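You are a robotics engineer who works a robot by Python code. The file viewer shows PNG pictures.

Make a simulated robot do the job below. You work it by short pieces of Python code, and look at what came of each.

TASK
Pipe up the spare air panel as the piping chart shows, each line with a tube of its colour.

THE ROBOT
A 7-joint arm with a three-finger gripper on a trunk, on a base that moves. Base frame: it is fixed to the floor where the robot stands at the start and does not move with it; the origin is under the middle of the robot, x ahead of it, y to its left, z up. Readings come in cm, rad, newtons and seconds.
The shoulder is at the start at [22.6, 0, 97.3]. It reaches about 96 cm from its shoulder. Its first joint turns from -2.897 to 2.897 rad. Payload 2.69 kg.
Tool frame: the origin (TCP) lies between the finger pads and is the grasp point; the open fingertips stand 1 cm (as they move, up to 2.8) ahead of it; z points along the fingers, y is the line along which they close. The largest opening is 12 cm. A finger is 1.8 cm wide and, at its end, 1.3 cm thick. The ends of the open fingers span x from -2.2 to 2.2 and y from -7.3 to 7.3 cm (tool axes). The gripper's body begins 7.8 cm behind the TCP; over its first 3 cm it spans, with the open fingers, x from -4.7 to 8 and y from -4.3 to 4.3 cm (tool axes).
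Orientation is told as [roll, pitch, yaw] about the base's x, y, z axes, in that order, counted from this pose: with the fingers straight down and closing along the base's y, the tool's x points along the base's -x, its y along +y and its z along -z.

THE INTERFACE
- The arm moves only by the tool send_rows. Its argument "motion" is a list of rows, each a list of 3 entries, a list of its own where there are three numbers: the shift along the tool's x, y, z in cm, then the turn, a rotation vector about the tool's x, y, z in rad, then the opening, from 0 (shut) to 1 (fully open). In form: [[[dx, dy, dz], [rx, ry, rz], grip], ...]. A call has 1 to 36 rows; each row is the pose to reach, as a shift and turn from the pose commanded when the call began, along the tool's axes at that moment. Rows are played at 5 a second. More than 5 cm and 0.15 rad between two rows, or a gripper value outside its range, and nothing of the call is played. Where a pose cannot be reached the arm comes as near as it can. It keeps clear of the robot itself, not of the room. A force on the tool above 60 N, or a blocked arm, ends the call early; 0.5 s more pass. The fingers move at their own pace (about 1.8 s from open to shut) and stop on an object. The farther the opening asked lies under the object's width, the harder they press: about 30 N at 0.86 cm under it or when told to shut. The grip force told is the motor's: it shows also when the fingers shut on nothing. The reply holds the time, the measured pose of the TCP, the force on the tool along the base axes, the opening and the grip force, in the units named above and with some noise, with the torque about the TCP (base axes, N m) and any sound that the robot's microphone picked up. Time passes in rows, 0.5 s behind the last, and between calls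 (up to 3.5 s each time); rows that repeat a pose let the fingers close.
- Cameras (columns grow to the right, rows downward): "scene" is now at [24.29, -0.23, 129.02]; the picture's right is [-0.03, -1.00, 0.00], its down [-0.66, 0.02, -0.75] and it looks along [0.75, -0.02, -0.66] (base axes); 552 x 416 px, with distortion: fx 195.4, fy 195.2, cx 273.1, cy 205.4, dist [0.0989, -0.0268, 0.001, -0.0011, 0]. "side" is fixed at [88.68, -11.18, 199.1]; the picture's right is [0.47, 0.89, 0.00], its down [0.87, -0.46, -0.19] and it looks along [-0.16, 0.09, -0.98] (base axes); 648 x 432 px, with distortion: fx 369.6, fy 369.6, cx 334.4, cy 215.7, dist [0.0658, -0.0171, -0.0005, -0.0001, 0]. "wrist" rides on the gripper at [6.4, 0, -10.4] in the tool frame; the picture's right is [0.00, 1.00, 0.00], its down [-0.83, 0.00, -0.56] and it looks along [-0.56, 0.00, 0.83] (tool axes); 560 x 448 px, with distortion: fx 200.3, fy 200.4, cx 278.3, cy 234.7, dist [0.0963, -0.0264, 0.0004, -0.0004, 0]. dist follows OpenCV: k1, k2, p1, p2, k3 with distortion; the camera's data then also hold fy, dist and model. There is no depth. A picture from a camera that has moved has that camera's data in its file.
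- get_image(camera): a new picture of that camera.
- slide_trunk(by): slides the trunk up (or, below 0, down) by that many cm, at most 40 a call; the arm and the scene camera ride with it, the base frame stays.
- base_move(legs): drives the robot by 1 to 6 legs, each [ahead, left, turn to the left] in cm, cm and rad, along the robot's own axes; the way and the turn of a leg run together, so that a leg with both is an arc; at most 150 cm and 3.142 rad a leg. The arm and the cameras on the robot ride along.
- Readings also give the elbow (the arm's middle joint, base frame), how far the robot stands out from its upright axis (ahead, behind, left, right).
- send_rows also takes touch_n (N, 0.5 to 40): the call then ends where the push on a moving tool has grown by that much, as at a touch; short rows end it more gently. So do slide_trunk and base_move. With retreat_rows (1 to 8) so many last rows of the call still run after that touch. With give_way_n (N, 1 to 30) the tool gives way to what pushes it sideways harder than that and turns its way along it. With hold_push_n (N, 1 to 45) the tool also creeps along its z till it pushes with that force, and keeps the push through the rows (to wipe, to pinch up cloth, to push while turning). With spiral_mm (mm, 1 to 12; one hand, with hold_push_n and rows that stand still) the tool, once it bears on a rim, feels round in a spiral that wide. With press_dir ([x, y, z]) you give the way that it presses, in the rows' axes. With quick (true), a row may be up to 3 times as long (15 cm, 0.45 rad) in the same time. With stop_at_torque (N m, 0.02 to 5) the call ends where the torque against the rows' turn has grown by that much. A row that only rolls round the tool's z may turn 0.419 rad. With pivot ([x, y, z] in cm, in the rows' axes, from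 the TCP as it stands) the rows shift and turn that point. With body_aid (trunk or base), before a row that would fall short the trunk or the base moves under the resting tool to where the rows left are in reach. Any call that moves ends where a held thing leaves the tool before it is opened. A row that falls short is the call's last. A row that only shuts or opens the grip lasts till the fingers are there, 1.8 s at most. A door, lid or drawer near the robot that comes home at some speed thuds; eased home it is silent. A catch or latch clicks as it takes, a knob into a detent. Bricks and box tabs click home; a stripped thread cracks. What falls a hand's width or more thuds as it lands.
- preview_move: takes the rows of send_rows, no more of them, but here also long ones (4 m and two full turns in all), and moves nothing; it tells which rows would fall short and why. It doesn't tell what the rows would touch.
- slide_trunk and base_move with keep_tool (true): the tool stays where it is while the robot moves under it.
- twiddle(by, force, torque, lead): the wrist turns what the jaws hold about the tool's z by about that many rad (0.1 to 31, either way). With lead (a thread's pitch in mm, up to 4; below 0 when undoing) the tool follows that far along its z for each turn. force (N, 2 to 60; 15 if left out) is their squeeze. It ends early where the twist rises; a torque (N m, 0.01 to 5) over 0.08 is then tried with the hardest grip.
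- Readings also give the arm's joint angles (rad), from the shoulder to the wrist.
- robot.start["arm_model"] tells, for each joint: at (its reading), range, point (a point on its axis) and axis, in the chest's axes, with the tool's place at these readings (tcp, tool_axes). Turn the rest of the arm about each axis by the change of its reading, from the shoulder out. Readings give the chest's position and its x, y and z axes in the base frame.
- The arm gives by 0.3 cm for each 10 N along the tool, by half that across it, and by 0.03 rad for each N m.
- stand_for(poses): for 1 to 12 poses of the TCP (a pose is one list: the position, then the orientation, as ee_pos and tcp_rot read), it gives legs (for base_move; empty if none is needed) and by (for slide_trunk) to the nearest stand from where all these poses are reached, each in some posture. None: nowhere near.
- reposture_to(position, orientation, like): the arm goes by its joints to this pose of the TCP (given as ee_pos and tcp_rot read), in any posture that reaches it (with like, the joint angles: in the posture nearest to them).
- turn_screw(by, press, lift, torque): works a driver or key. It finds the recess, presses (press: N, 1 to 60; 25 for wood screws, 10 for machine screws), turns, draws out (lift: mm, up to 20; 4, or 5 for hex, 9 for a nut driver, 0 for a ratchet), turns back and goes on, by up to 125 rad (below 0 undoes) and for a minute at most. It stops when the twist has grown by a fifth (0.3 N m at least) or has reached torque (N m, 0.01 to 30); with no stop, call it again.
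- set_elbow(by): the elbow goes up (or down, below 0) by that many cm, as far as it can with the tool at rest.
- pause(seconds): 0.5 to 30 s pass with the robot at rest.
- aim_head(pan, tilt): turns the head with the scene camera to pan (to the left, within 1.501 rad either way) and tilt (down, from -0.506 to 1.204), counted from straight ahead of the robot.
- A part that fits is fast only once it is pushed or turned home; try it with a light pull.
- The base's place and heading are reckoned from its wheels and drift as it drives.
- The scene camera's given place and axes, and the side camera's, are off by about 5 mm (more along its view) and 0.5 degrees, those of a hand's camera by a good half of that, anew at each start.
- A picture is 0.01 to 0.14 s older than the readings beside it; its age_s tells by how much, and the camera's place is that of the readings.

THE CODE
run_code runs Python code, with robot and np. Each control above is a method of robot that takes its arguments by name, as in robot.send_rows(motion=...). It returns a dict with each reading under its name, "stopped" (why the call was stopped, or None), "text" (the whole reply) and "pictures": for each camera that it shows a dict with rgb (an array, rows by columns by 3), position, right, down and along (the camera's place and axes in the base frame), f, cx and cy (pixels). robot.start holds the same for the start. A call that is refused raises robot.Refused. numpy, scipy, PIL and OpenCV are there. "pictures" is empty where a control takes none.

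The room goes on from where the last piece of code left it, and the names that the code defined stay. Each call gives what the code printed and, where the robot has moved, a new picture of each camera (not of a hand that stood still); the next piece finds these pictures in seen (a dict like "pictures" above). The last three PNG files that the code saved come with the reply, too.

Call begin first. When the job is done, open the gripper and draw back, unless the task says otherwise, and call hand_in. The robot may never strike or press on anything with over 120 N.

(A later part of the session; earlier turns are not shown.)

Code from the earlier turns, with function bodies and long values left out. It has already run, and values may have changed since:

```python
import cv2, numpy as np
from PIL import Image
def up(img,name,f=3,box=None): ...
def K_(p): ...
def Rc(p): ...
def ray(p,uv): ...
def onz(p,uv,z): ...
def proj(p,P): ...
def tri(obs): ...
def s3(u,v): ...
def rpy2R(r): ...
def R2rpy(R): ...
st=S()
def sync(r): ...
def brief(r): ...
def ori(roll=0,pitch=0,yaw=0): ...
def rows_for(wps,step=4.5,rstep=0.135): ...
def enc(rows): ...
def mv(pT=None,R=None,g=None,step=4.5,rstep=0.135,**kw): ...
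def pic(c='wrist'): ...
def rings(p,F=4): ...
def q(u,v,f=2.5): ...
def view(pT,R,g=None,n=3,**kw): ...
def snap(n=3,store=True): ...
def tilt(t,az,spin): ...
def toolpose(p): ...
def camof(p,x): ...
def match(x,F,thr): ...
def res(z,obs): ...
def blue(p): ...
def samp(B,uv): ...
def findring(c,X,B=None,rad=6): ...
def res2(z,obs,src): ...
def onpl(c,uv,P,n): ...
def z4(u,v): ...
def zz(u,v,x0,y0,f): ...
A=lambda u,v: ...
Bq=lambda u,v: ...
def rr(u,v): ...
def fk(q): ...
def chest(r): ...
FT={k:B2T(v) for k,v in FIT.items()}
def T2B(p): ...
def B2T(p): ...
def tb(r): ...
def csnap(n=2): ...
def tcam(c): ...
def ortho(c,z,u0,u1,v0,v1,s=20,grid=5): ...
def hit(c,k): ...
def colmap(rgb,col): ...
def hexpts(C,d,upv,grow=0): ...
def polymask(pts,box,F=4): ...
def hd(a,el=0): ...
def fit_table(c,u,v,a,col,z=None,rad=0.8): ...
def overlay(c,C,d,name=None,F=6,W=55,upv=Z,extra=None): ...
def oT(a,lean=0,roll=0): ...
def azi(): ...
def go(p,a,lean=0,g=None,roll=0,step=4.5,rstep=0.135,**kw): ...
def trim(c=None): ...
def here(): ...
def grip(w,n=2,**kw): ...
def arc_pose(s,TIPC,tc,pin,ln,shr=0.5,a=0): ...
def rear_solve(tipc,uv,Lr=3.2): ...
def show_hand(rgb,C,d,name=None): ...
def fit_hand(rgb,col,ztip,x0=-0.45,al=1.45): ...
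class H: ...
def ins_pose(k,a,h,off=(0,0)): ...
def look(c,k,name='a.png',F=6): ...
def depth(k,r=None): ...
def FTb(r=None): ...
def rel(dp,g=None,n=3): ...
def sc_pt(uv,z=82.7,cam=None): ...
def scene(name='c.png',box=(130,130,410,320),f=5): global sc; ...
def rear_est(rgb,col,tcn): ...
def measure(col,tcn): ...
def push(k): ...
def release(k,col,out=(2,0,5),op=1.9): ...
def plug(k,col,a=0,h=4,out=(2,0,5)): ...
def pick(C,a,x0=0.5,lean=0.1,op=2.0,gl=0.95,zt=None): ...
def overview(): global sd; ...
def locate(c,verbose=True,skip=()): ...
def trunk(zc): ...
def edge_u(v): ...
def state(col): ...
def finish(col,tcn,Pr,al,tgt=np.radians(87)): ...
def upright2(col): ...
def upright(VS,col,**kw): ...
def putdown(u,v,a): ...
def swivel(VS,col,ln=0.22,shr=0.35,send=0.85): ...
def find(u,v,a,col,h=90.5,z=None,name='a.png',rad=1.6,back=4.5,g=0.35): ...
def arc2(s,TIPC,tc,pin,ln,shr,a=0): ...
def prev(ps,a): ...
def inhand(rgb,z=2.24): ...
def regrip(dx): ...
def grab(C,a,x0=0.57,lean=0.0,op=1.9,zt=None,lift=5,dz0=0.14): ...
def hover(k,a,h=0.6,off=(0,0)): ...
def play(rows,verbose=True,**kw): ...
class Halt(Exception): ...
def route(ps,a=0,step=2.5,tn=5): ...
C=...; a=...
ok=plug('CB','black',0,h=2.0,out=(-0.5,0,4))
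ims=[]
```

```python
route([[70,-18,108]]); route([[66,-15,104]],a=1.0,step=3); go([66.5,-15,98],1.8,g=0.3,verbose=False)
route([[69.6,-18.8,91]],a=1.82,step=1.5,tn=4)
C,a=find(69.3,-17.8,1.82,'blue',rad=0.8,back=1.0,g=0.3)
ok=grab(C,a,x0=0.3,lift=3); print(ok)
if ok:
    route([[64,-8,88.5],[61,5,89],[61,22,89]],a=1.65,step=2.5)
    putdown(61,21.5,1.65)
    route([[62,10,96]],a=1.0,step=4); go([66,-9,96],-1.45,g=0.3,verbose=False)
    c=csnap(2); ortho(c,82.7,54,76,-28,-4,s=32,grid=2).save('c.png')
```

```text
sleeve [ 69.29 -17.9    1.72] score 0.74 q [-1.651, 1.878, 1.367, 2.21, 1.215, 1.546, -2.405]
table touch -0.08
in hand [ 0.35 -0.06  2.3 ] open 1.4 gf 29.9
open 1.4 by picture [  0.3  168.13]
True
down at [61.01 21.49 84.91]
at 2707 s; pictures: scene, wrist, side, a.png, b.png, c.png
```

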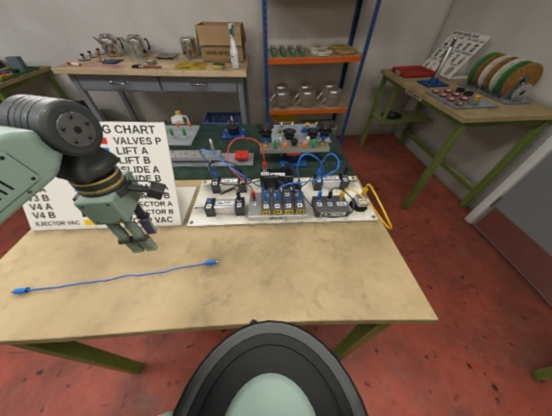

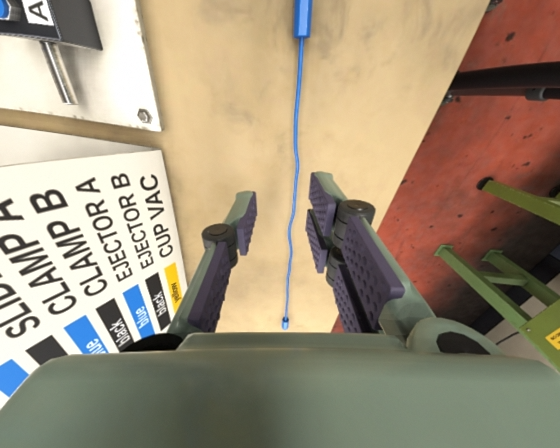

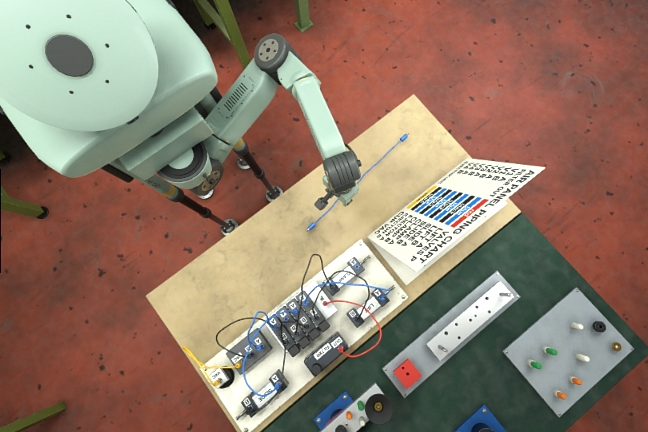

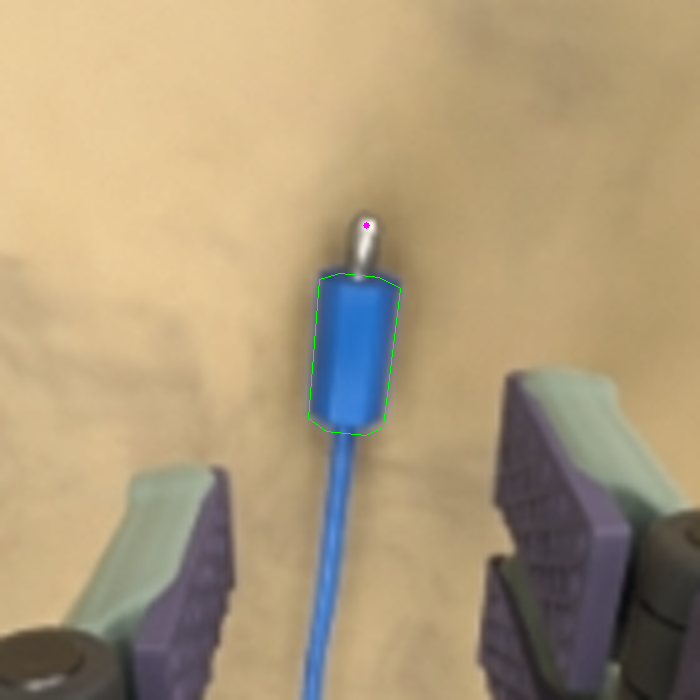

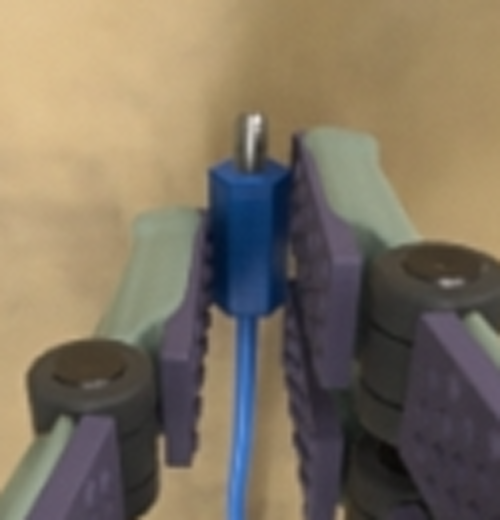

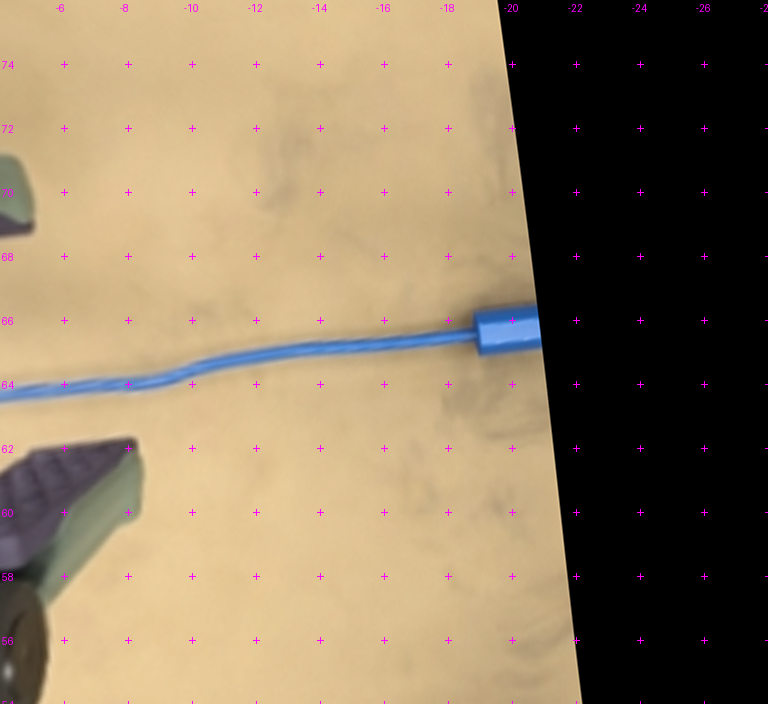

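```python
route([[66,-14,106]],a=-0.7,step=3); route([[70,-28,111],[80,-41,112]],a=0,step=3); mv(g=0.75,verbose=False); cs=[]
for p in([80,-41,111],[80,-45,111],[76,-41,111]):
    route([p],step=2); robot.pause(seconds=0.6); cs.append(csnap(3)); print(np.round(cs[-1]['position'],1))
ims=[np.array(ortho(c,93,72,92,-51,-33,s=28,grid=2)) for c in cs]
Image.fromarray(np.hstack(ims)).save('a.png'); scene('c.png',(230,140,350,230),10)
```

```text
[ 85.9 -40.8 121.6]
[ 85.9 -44.8 121.5]
[ 82.1 -40.7 121.6]
at 2738 s; pictures: scene, wrist, side, a.png, c.png
```

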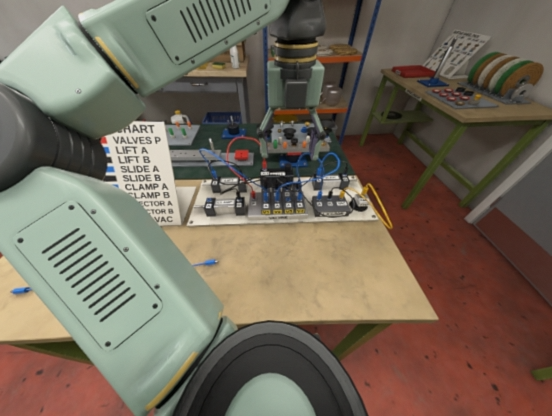

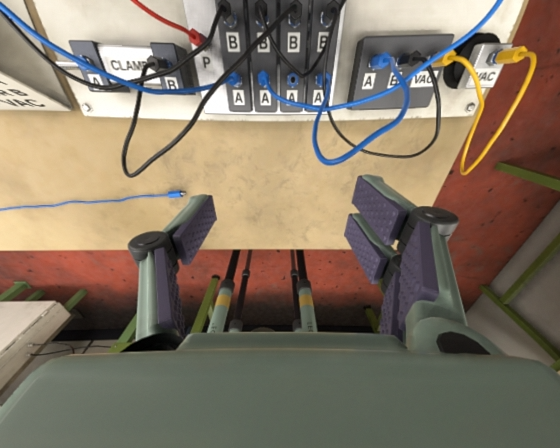

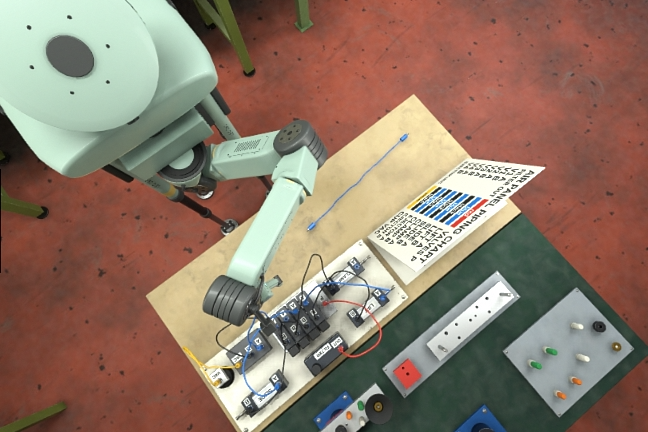

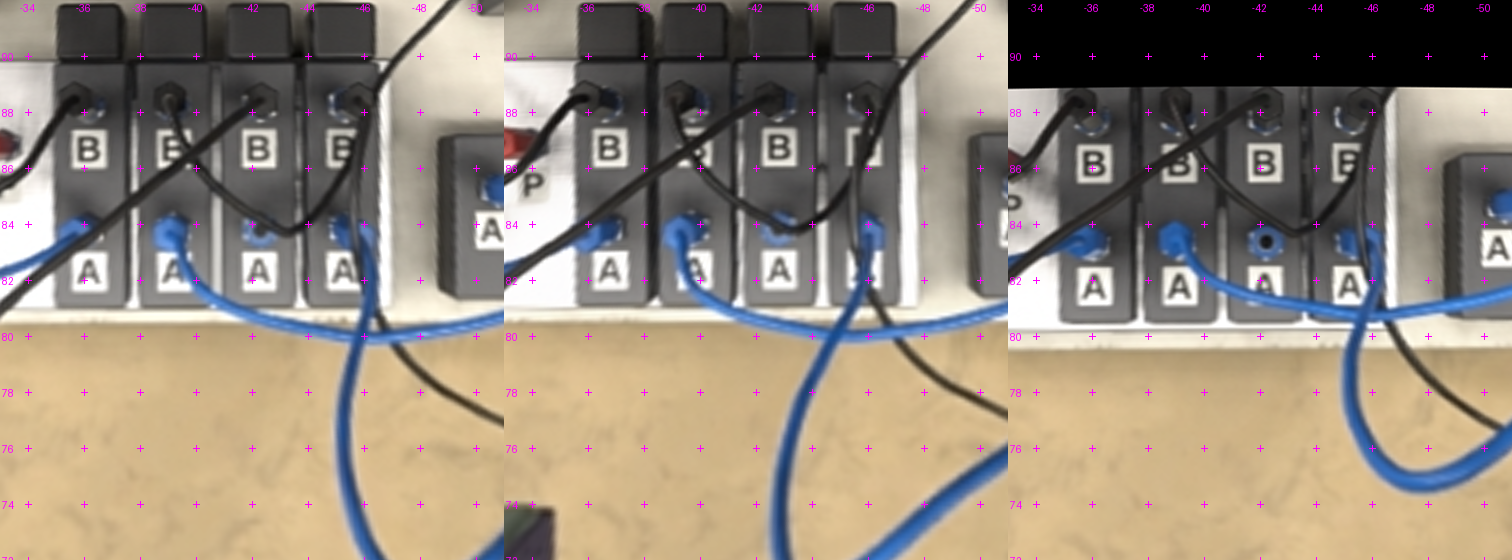

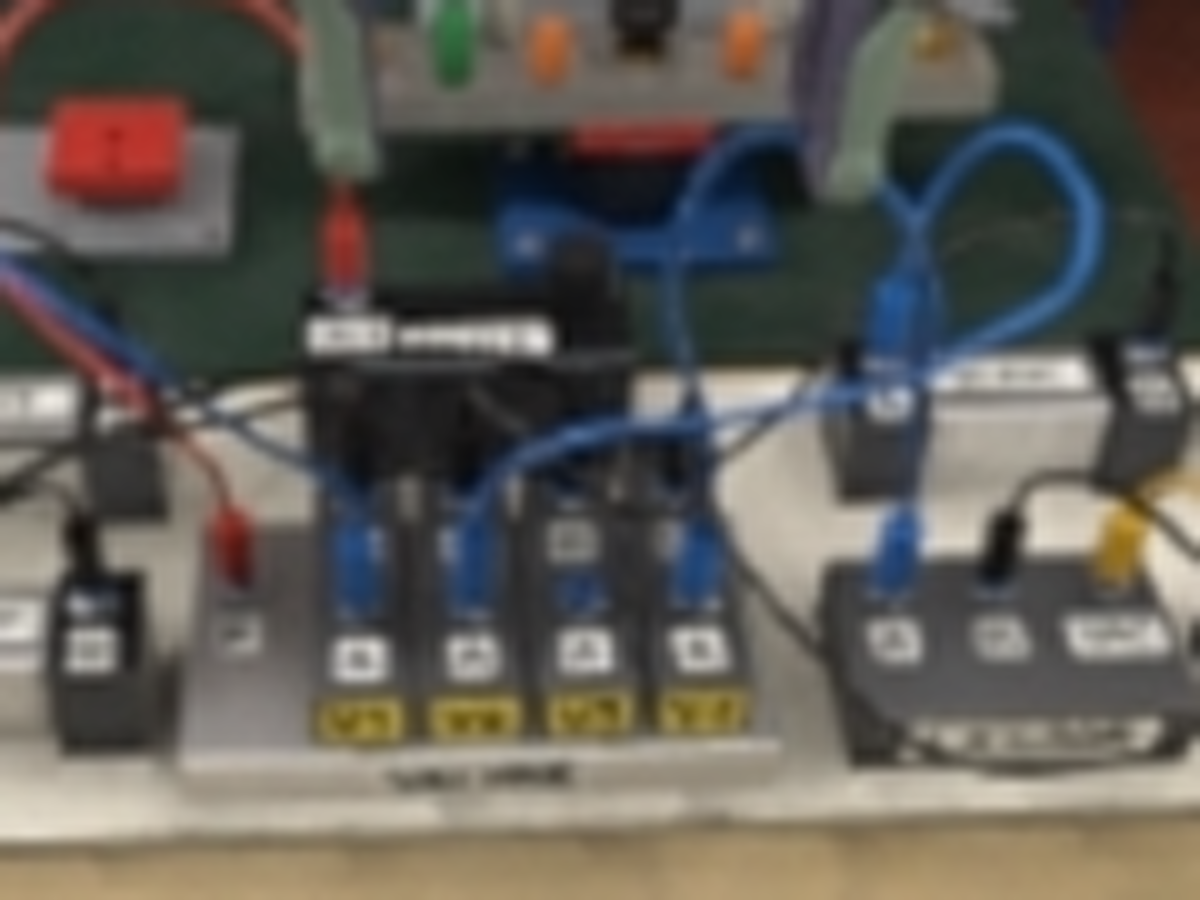

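```python
mv(g=0.3,verbose=False); route([[70,-28,111],[65,-15,106]],a=0,step=3); go([65.5,-15,99],-1.45,verbose=False)
C,a=find(65.75,-20.1,-1.45,'blue',rad=0.8,back=3.5,g=0.3)
ok=grab(C,a,x0=0.58); print(ok)
if ok:
    x,y=inhand(H.ref0,H.C0[2]); H.C0[0]=0.5*(H.C0[0]+x+0.04)
    route([[65,-18,90.5]],a=-0.9,step=2); route([[66,-18,90.5]],a=0,step=2); route([[73.5,-19.0,89.5]],a=0,step=1.5,tn=4)
    ok=upright(-19.0,'blue'); print(ok)
    scene('c.png',(170,130,390,300),5)
```

```text
sleeve [ 65.65 -20.01  -1.45] score 0.83 q [-1.784, 1.772, 1.279, 2.278, 1.23, 1.655, 0.925]
table touch -0.05
in hand [ 0.57 -0.05  2.24] open 1.38 gf 29.6
open 1.38 by picture [  0.47 165.55]
True
floor 0.02 wall -0.06 gf 13.0 tip height 0.46  F [-5.3  0.3  0.3] 1.24 F [-4.7  0.5  3.1] 1.24 F [-3.9  0.1  3.4] 1.24
tip [0.63 0.01 4.53] rear [-0.5   0.    1.53] al 69 g 5.7 F [-3.7 -0.8  2.6] 1.24
tip [-0.26  0.01  4.  ] rear [-0.49  0.    0.81] al 86 g 5.1 F [-2.6 -0.1 10.3] 1.24
ztip 4.23 x -0.4 wall x -0.26 al 88.6 [4.2 5.3] open 1.24
tip [-0.32  0.    4.23] al 87.3 agree True
True
at 2808 s; pictures: scene, wrist, side, b.png, a.png, c.png
```

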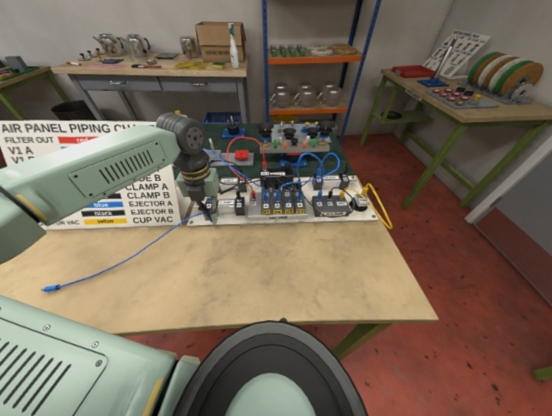

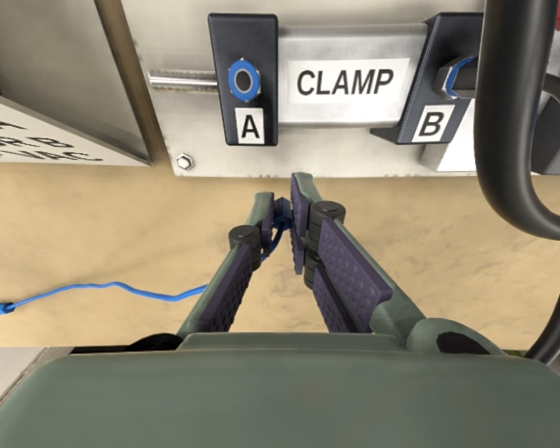

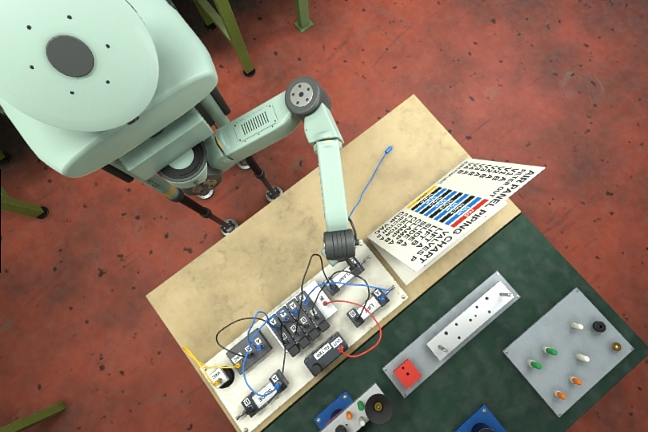

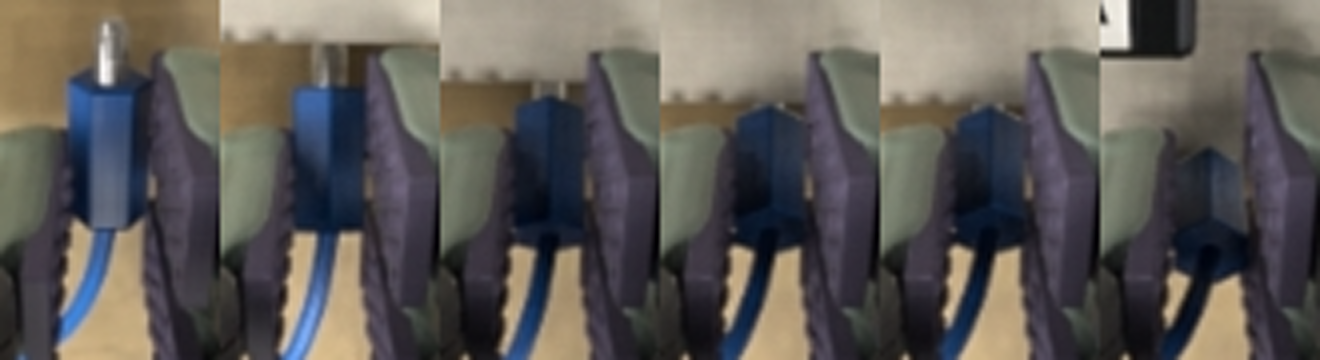

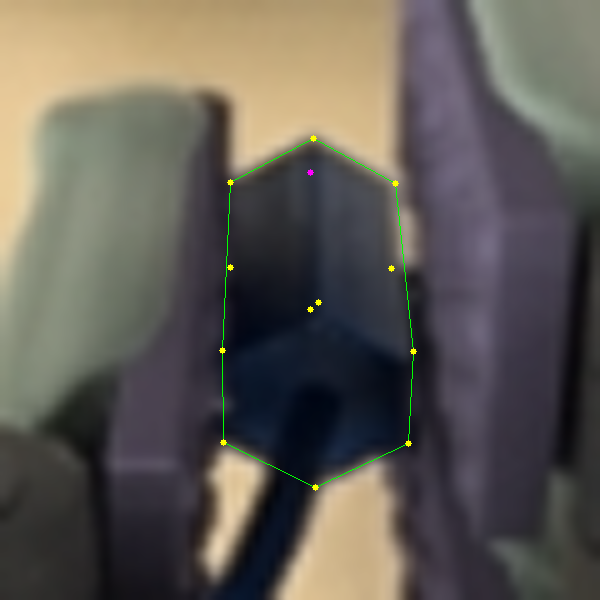

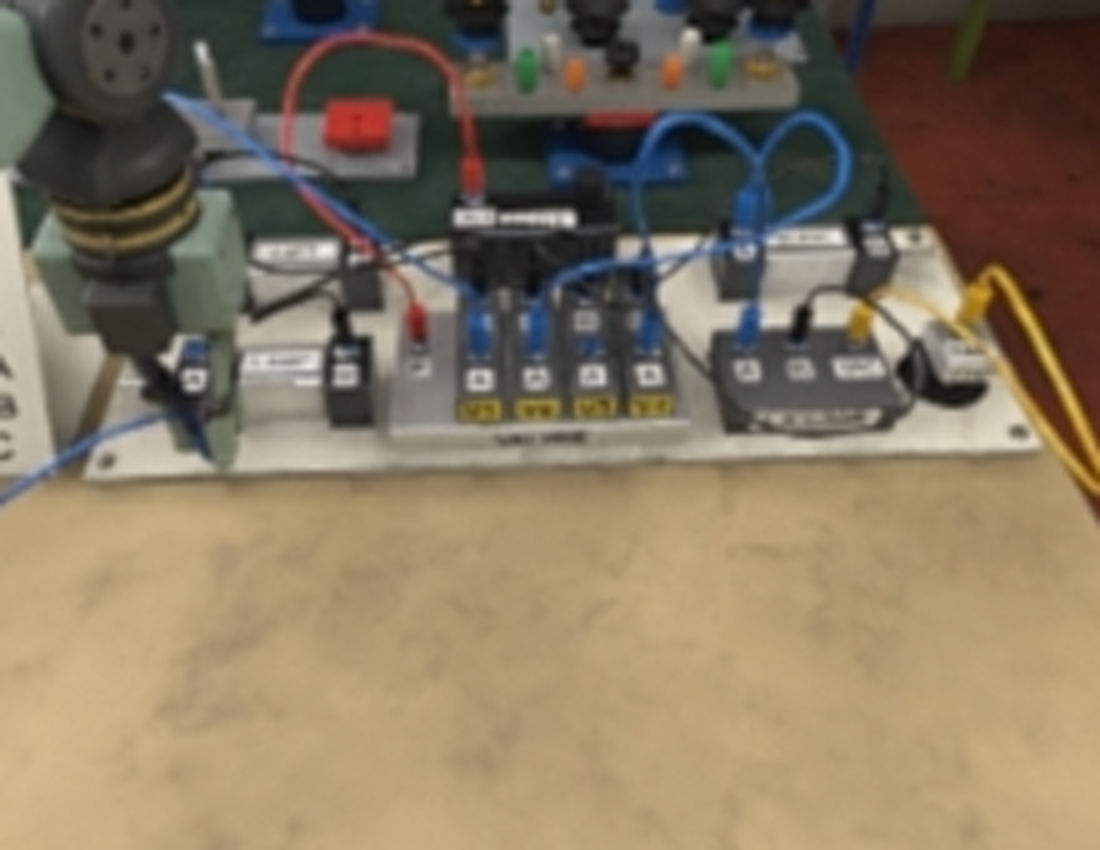

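```python
route([[72,-18.5,91],[64,-19,93],[64,-38,100],[72,-40,104.5],[83,-41.5,104]])
p,ln=ins_pose('V3A',0,8.0,off=(-1.0,0)); r=go(p,0,ln,step=1.0,rstep=0.08,touch_n=3); robot.pause(seconds=0.6); c=trim(csnap(2)); ims=[c['rgb'][80:290,170:400]]
for h in(5.0,2.3):
    if r['stopped']: break
    p,ln=ins_pose('V3A',0,h,off=(-1.0,0)); r=go(p,0,ln,step=0.5,touch_n=3); print(robot.pause(seconds=0.6)['mean force']); c=csnap(1); ims.append(c['rgb'][80:290,170:400])
up(np.hstack(ims),'b.png',2); up(c['rgb'],'a.png',5,(190,110,380,280)); scene('c.png',(230,140,350,230),10)
```

```text
t 2833.9 pos [ 82.81 -42.65 100.9 ] rpy [ 0.006 -0.044 -3.141] F [ 0.4 -0.6 -0.4] op 1.24 gf 30.3 elb [ 62. -15. 117.] 
t 2837.1 pos [ 83.06 -42.66  98.05] rpy [-1.000e-03 -5.000e-02  3.139e+00] F [-0.8 -0.2 -0.1] op 1.24 gf 29.9 elb [ 62. -15. 116.] 
[-0.1, -0.16, 0.26]
t 2839.8 pos [ 83.06 -42.49  95.43] rpy [-1.000e-03 -5.000e-02  3.139e+00] F [ 0.4 -0.6 -0.7] op 1.24 gf 29.3 elb [ 62. -14. 115.] 
[-0.03, -0.01, -0.13]
at 2841 s; pictures: scene, wrist, side, b.png, a.png, c.png
```

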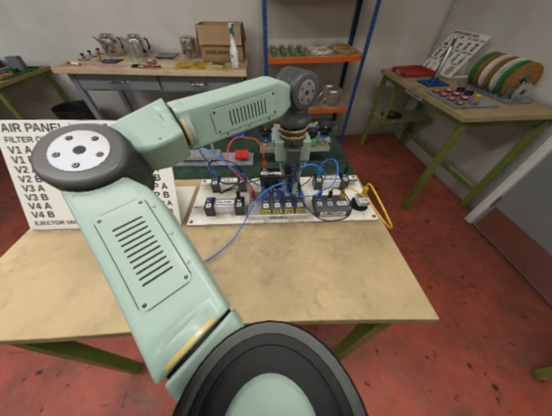

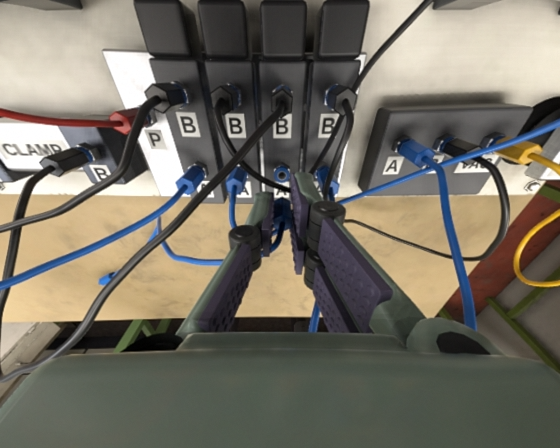

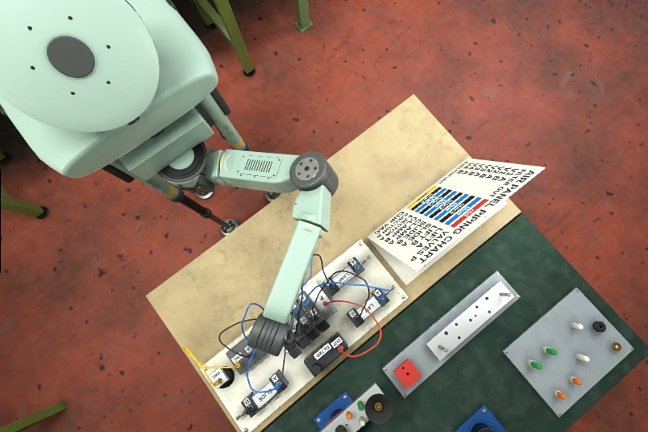

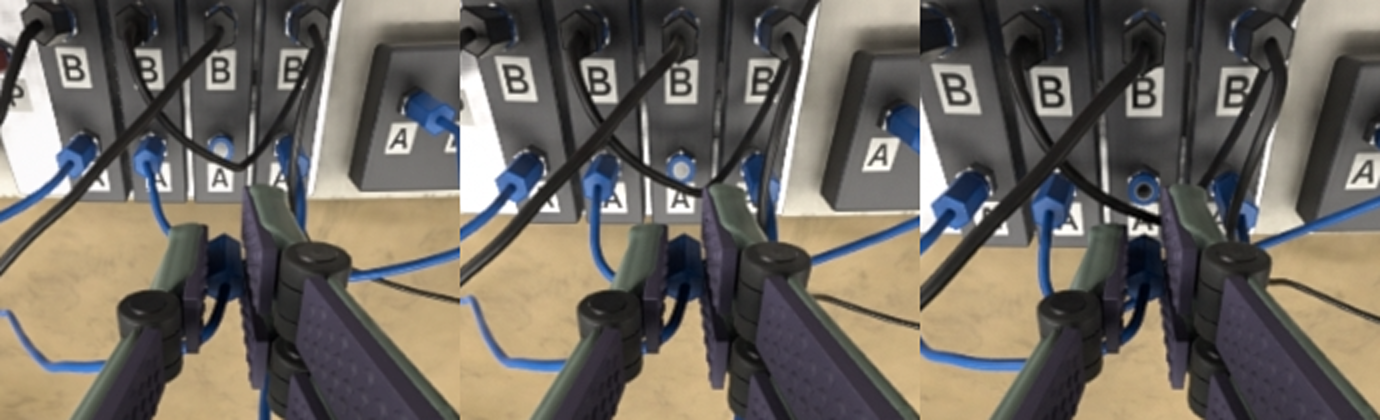

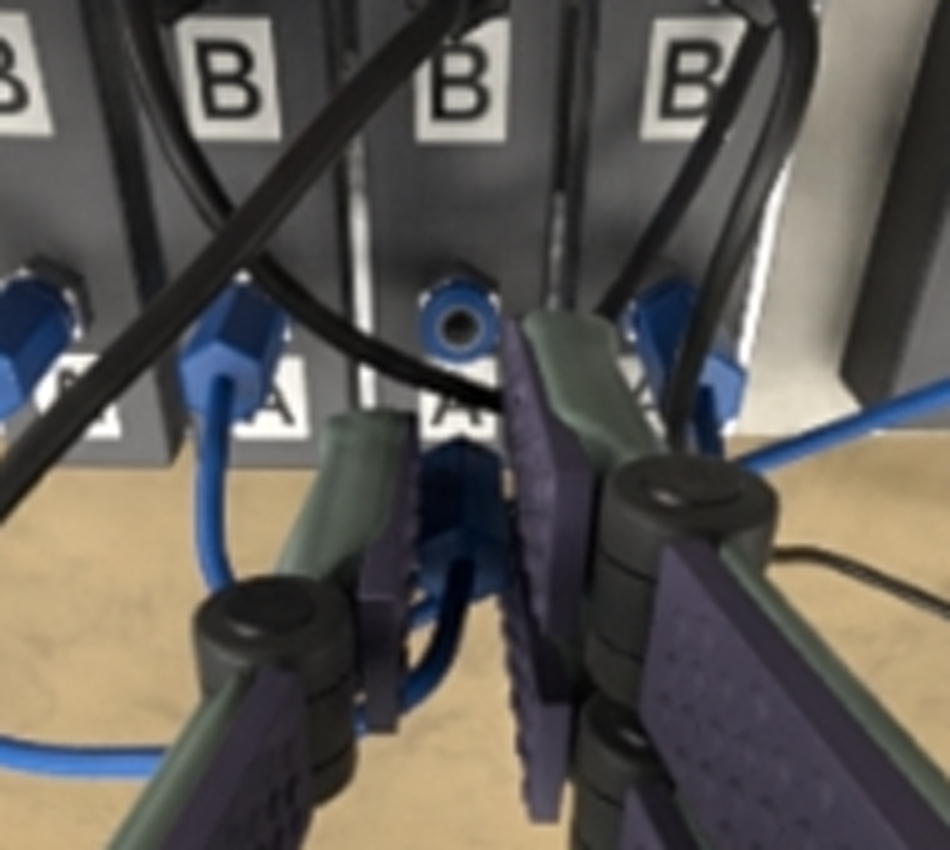

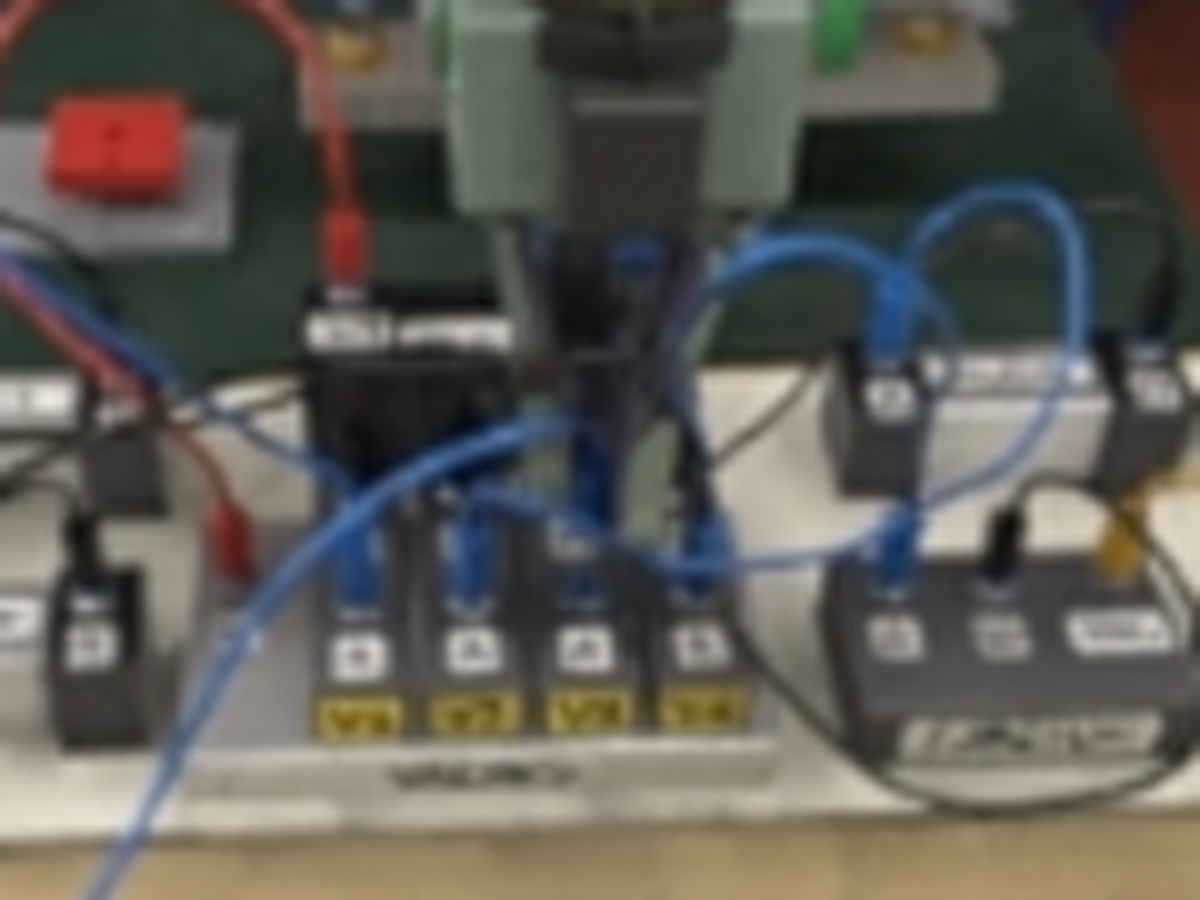

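```python
p,ln=ins_pose('V3A',0,1.7,off=(-1.0,0)); r=go(p,0,ln,step=0.3,touch_n=3)
p,ln=ins_pose('V3A',0,1.7,off=(0.4,0)); r=go(p,0,ln,step=0.3,touch_n=3)
p,ln=ins_pose('V3A',0,1.0); r=go(p,0,ln,step=0.3,touch_n=3); print(robot.pause(seconds=0.6)['mean force'])
c=csnap(3); look(c,'V3A'); print(np.round(c['t']+c['R']@H.tip-FT['V3A'],2)); scene('c.png',(230,140,350,230),10)
```

```text
t 2841.7 pos [ 83.09 -42.64  94.72] rpy [ 1.000e-03 -5.000e-02  3.139e+00] F [-0.4 -0.2 -0.2] op 1.24 gf 30.2 elb [ 62. -14. 115.] 
t 2843.7 pos [ 84.34 -42.63  94.76] rpy [ 1.000e-03 -5.000e-02  3.139e+00] F [-0.3 -0.2  0.1] op 1.24 gf 30.0 elb [ 63. -15. 115.] 
t 2844.8 pos [ 84.   -42.62  93.96] rpy [-1.000e-03 -5.000e-02  3.139e+00] F [-0.  -0.2  0.6] op 1.24 gf 29.7 elb [ 63. -14. 114.] 
[-0.37, -0.04, 0.0]
[-0.04  0.03  1.04]
at 2847 s; pictures: scene, wrist, side, a.png, c.png
```

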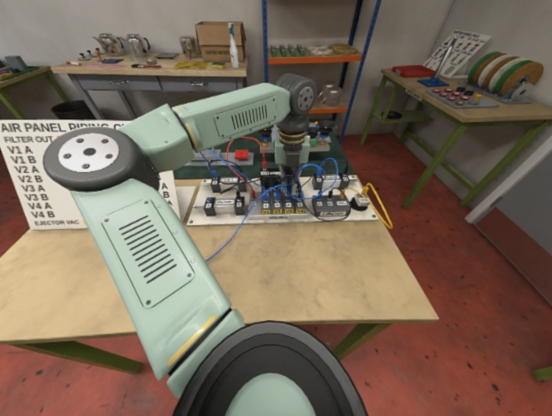

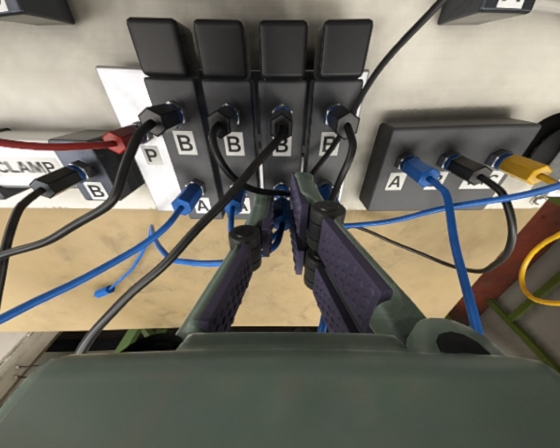

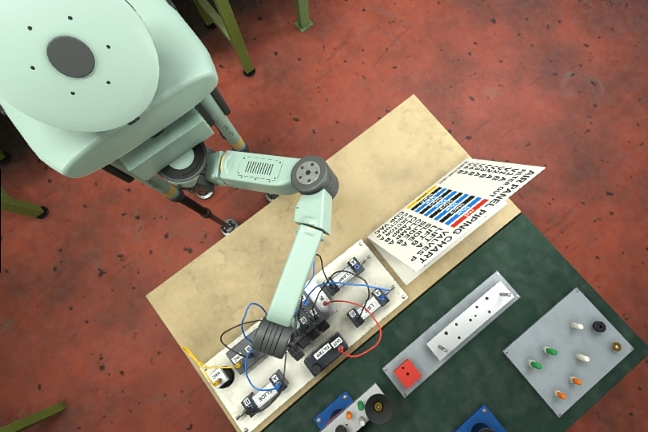

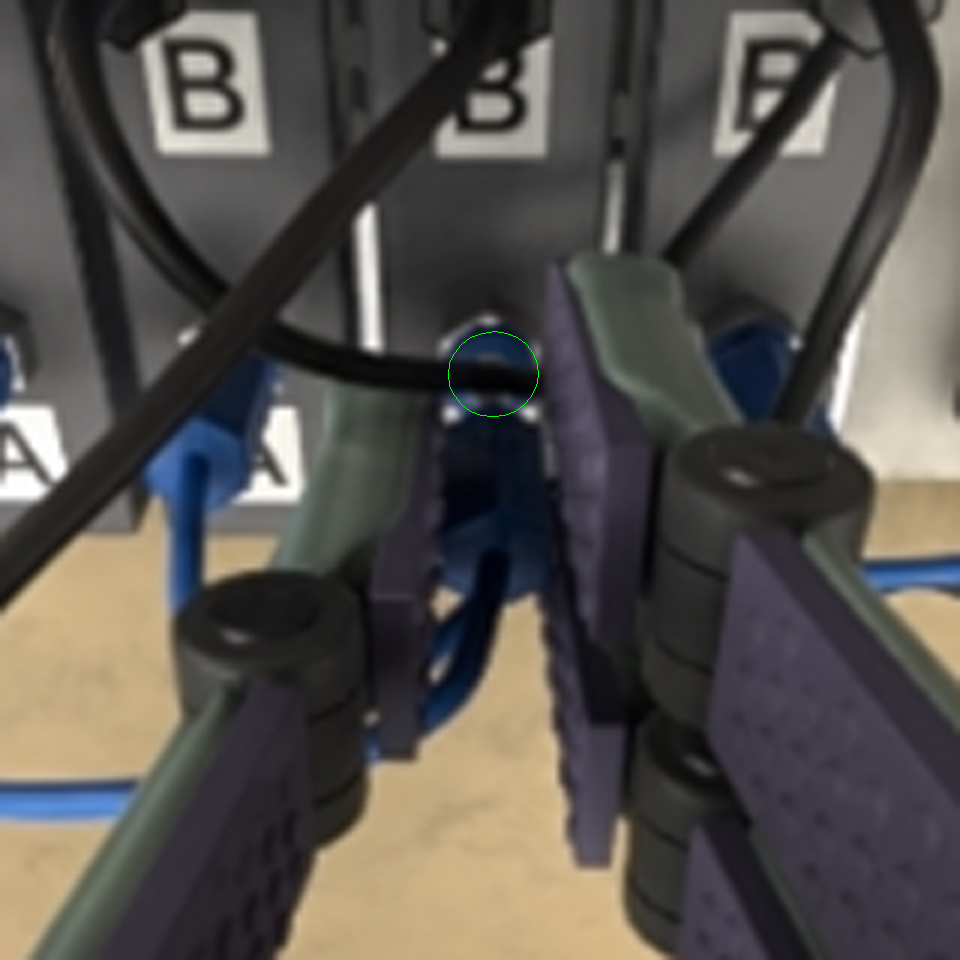

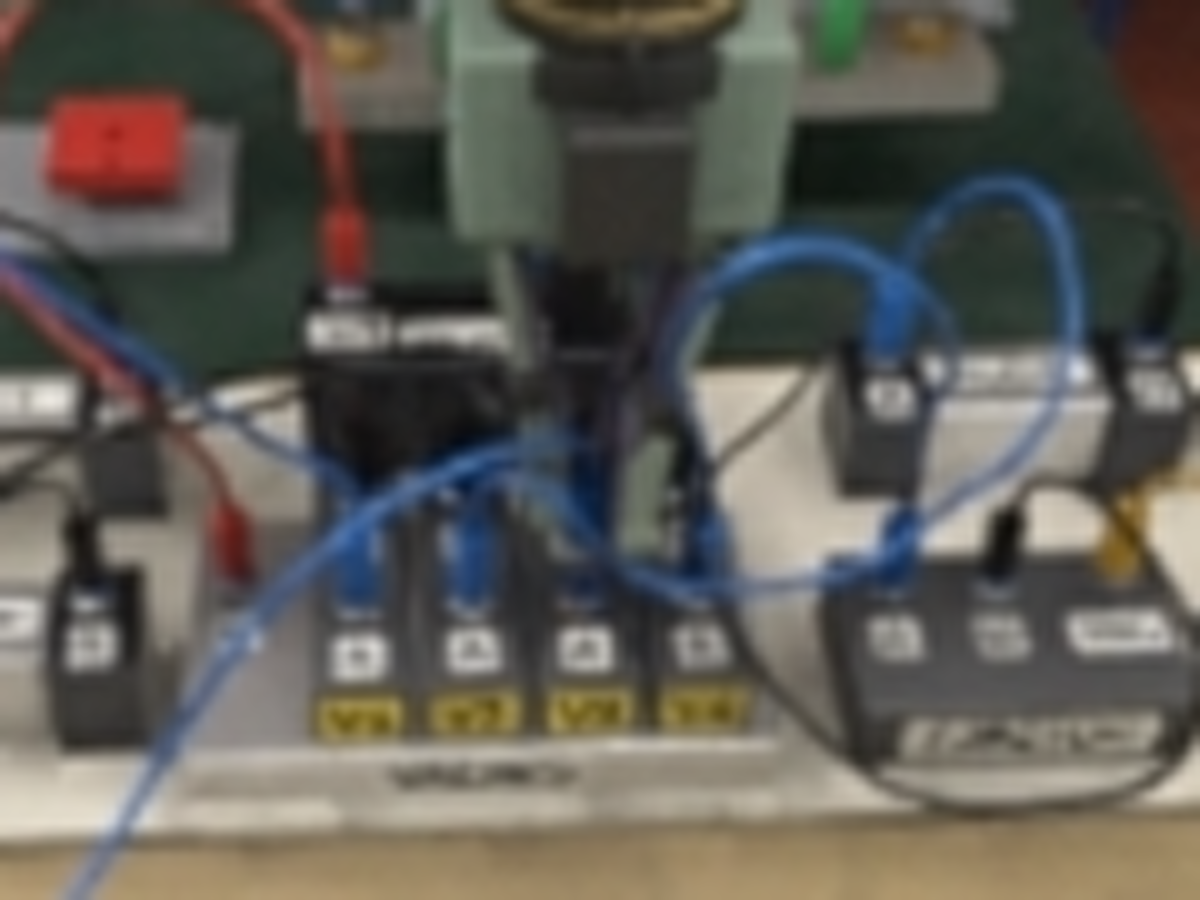

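```python
trim(c); p,ln=ins_pose('V3A',0,0.6); r=go(p,0,ln,step=0.3,touch_n=4)
ok,d=push('V3A')
if ok and d[2]<-0.7:
    ok=release('V3A','blue',out=(0,0,1.0)); print(ok)
    ims=[]
    for dz in(2,2,2.5,3):
        r=mv(here()+[0,0,dz],step=0.6,touch_n=2.5,verbose=False); F=robot.pause(seconds=0.5)['mean force']; print(np.round(here(),1),r['stopped'],F); ims.append(pic()['rgb'][60:330,110:460])
        if r['stopped'] or np.linalg.norm(F)>1.5: break
    while len(ims)<4: ims.append(0*ims[0])
    up(np.vstack([np.hstack(ims[:2]),np.hstack(ims[2:4])]),'b.png',2); scene('c.png',(170,110,390,280),5)
```

```text
t 2847.7 pos [ 84.13 -42.52  93.56] rpy [-1.000e-03 -5.000e-02  3.139e+00] F [-0.2 -0.2  0.9] op 1.24 gf 30.1 elb [ 63. -14. 114.] 
first touch [-0.1  -0.05 -0.23] [-3.7 -0.7 -0.5] True
   [-3.6  1.   3.7] [-0.09 -0.06 -0.27]  
   [-3.4  0.   4.8] [-0.1  -0.05 -0.27]  
   [-1.1  0.5  6.4] [-0.17  0.05 -0.46]  
   [-0.3  1.   8.2] [-0.17  0.05 -0.51]  
   [ 0.4  0.9 10.5] [-0.07  0.02 -0.5 ]  
   [ 0.   0.7 11.4] [-0.05  0.07 -0.75]  
   [ 0.3  0.7 10.2] [-0.14 -0.07 -0.98] ['heard: snap'] 
   [ 0.3  1.  13.9] [-0.14 -0.07 -0.99]  
   [ 0.6  1.5 16. ] [-0.14 -0.07 -0.99]  
pull [-0.6 -0.3 -5.5] [-0.14 -0.06 -0.99] []
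t 2864.3 pos [ 84.03 -42.62  95.58] rpy [-2.00e-03 -4.50e-02 -3.14e+00] F [-0.   0.4 -0.4] op 1.92 gf 0.1 elb [ 63. -15. 115.] 
True
[ 84.  -42.5  97.5] None [0.22, 0.3, 0.11]
[ 84.  -42.5  99.5] None [0.32, -0.49, -0.03]
[ 84.  -42.5 102. ] None [0.1, 0.06, -0.08]
[ 84.  -42.5 105. ] None [0.07, -0.01, 0.06]
at 2872 s; pictures: scene, wrist, side, b.png, c.png
```

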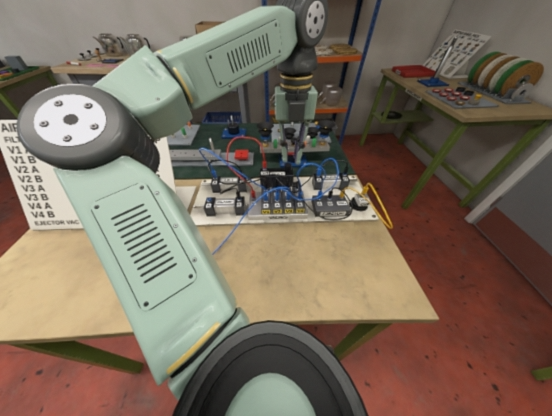

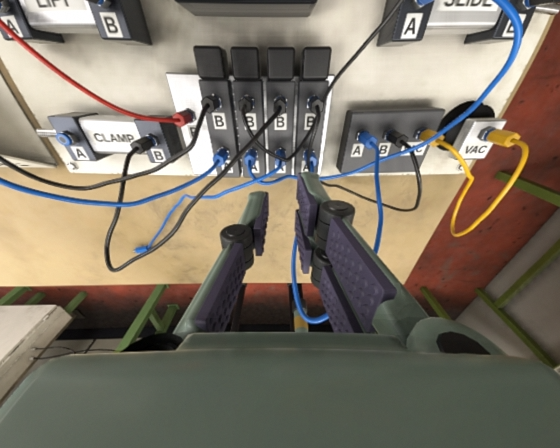

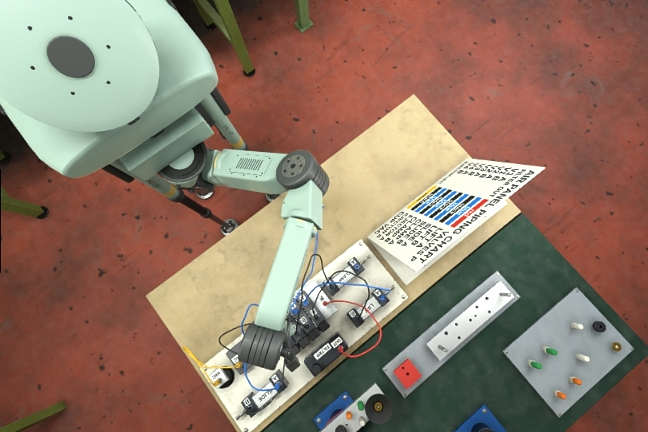

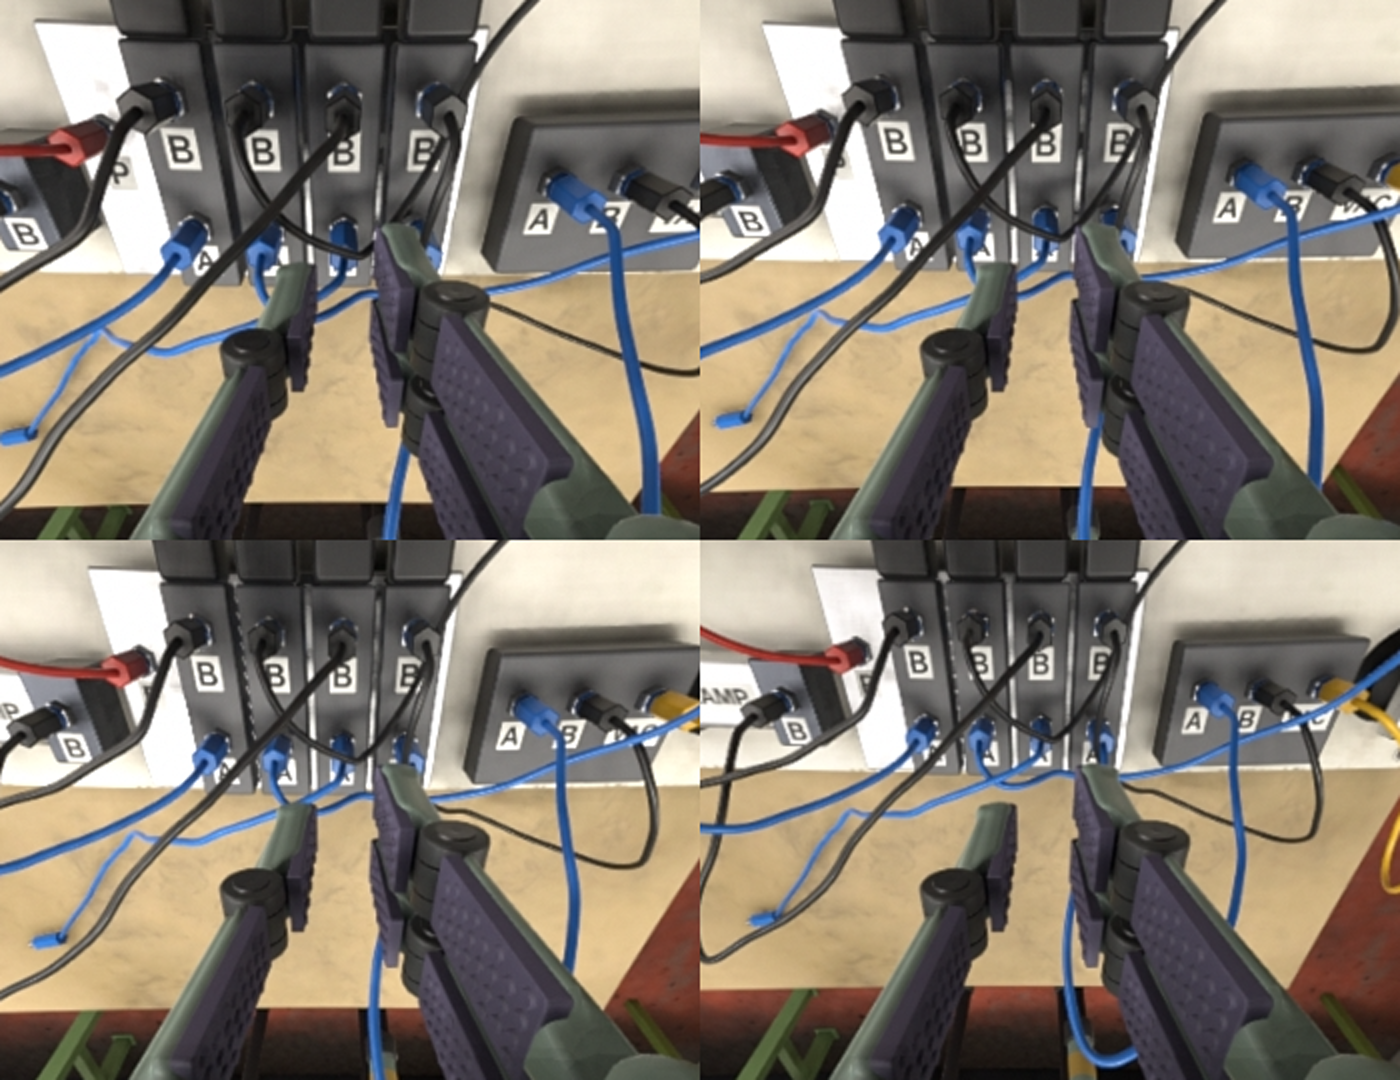

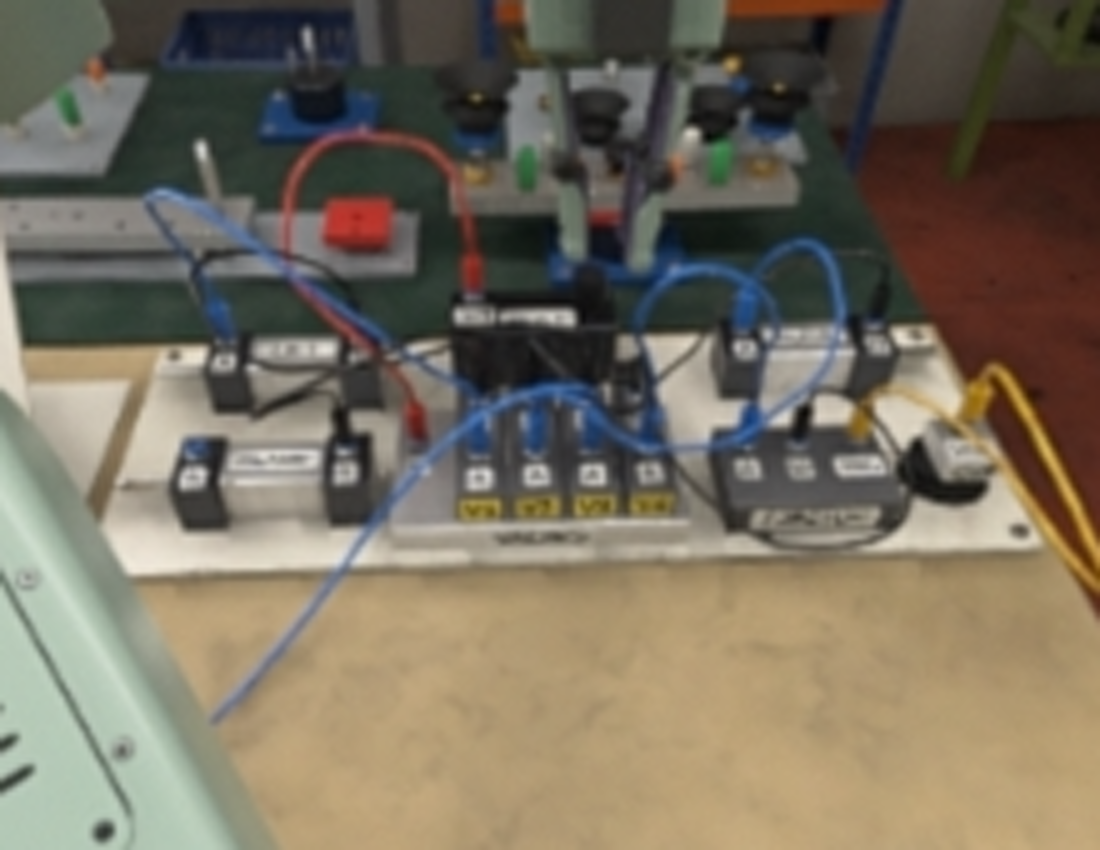

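```python
route([[83,-41,111],[70,-28,111],[64,-18,106]],step=2.5,tn=4); go([63,-17,98],1.9,g=0.5,verbose=False)
c=csnap(2); ortho(c,82.7,54,78,-27,-3,s=32,grid=2).save('c.png'); print(st.r['chest position'])
```

```text
[32.94, -30.76, 101.44]
at 2892 s; pictures: scene, wrist, side, c.png
```

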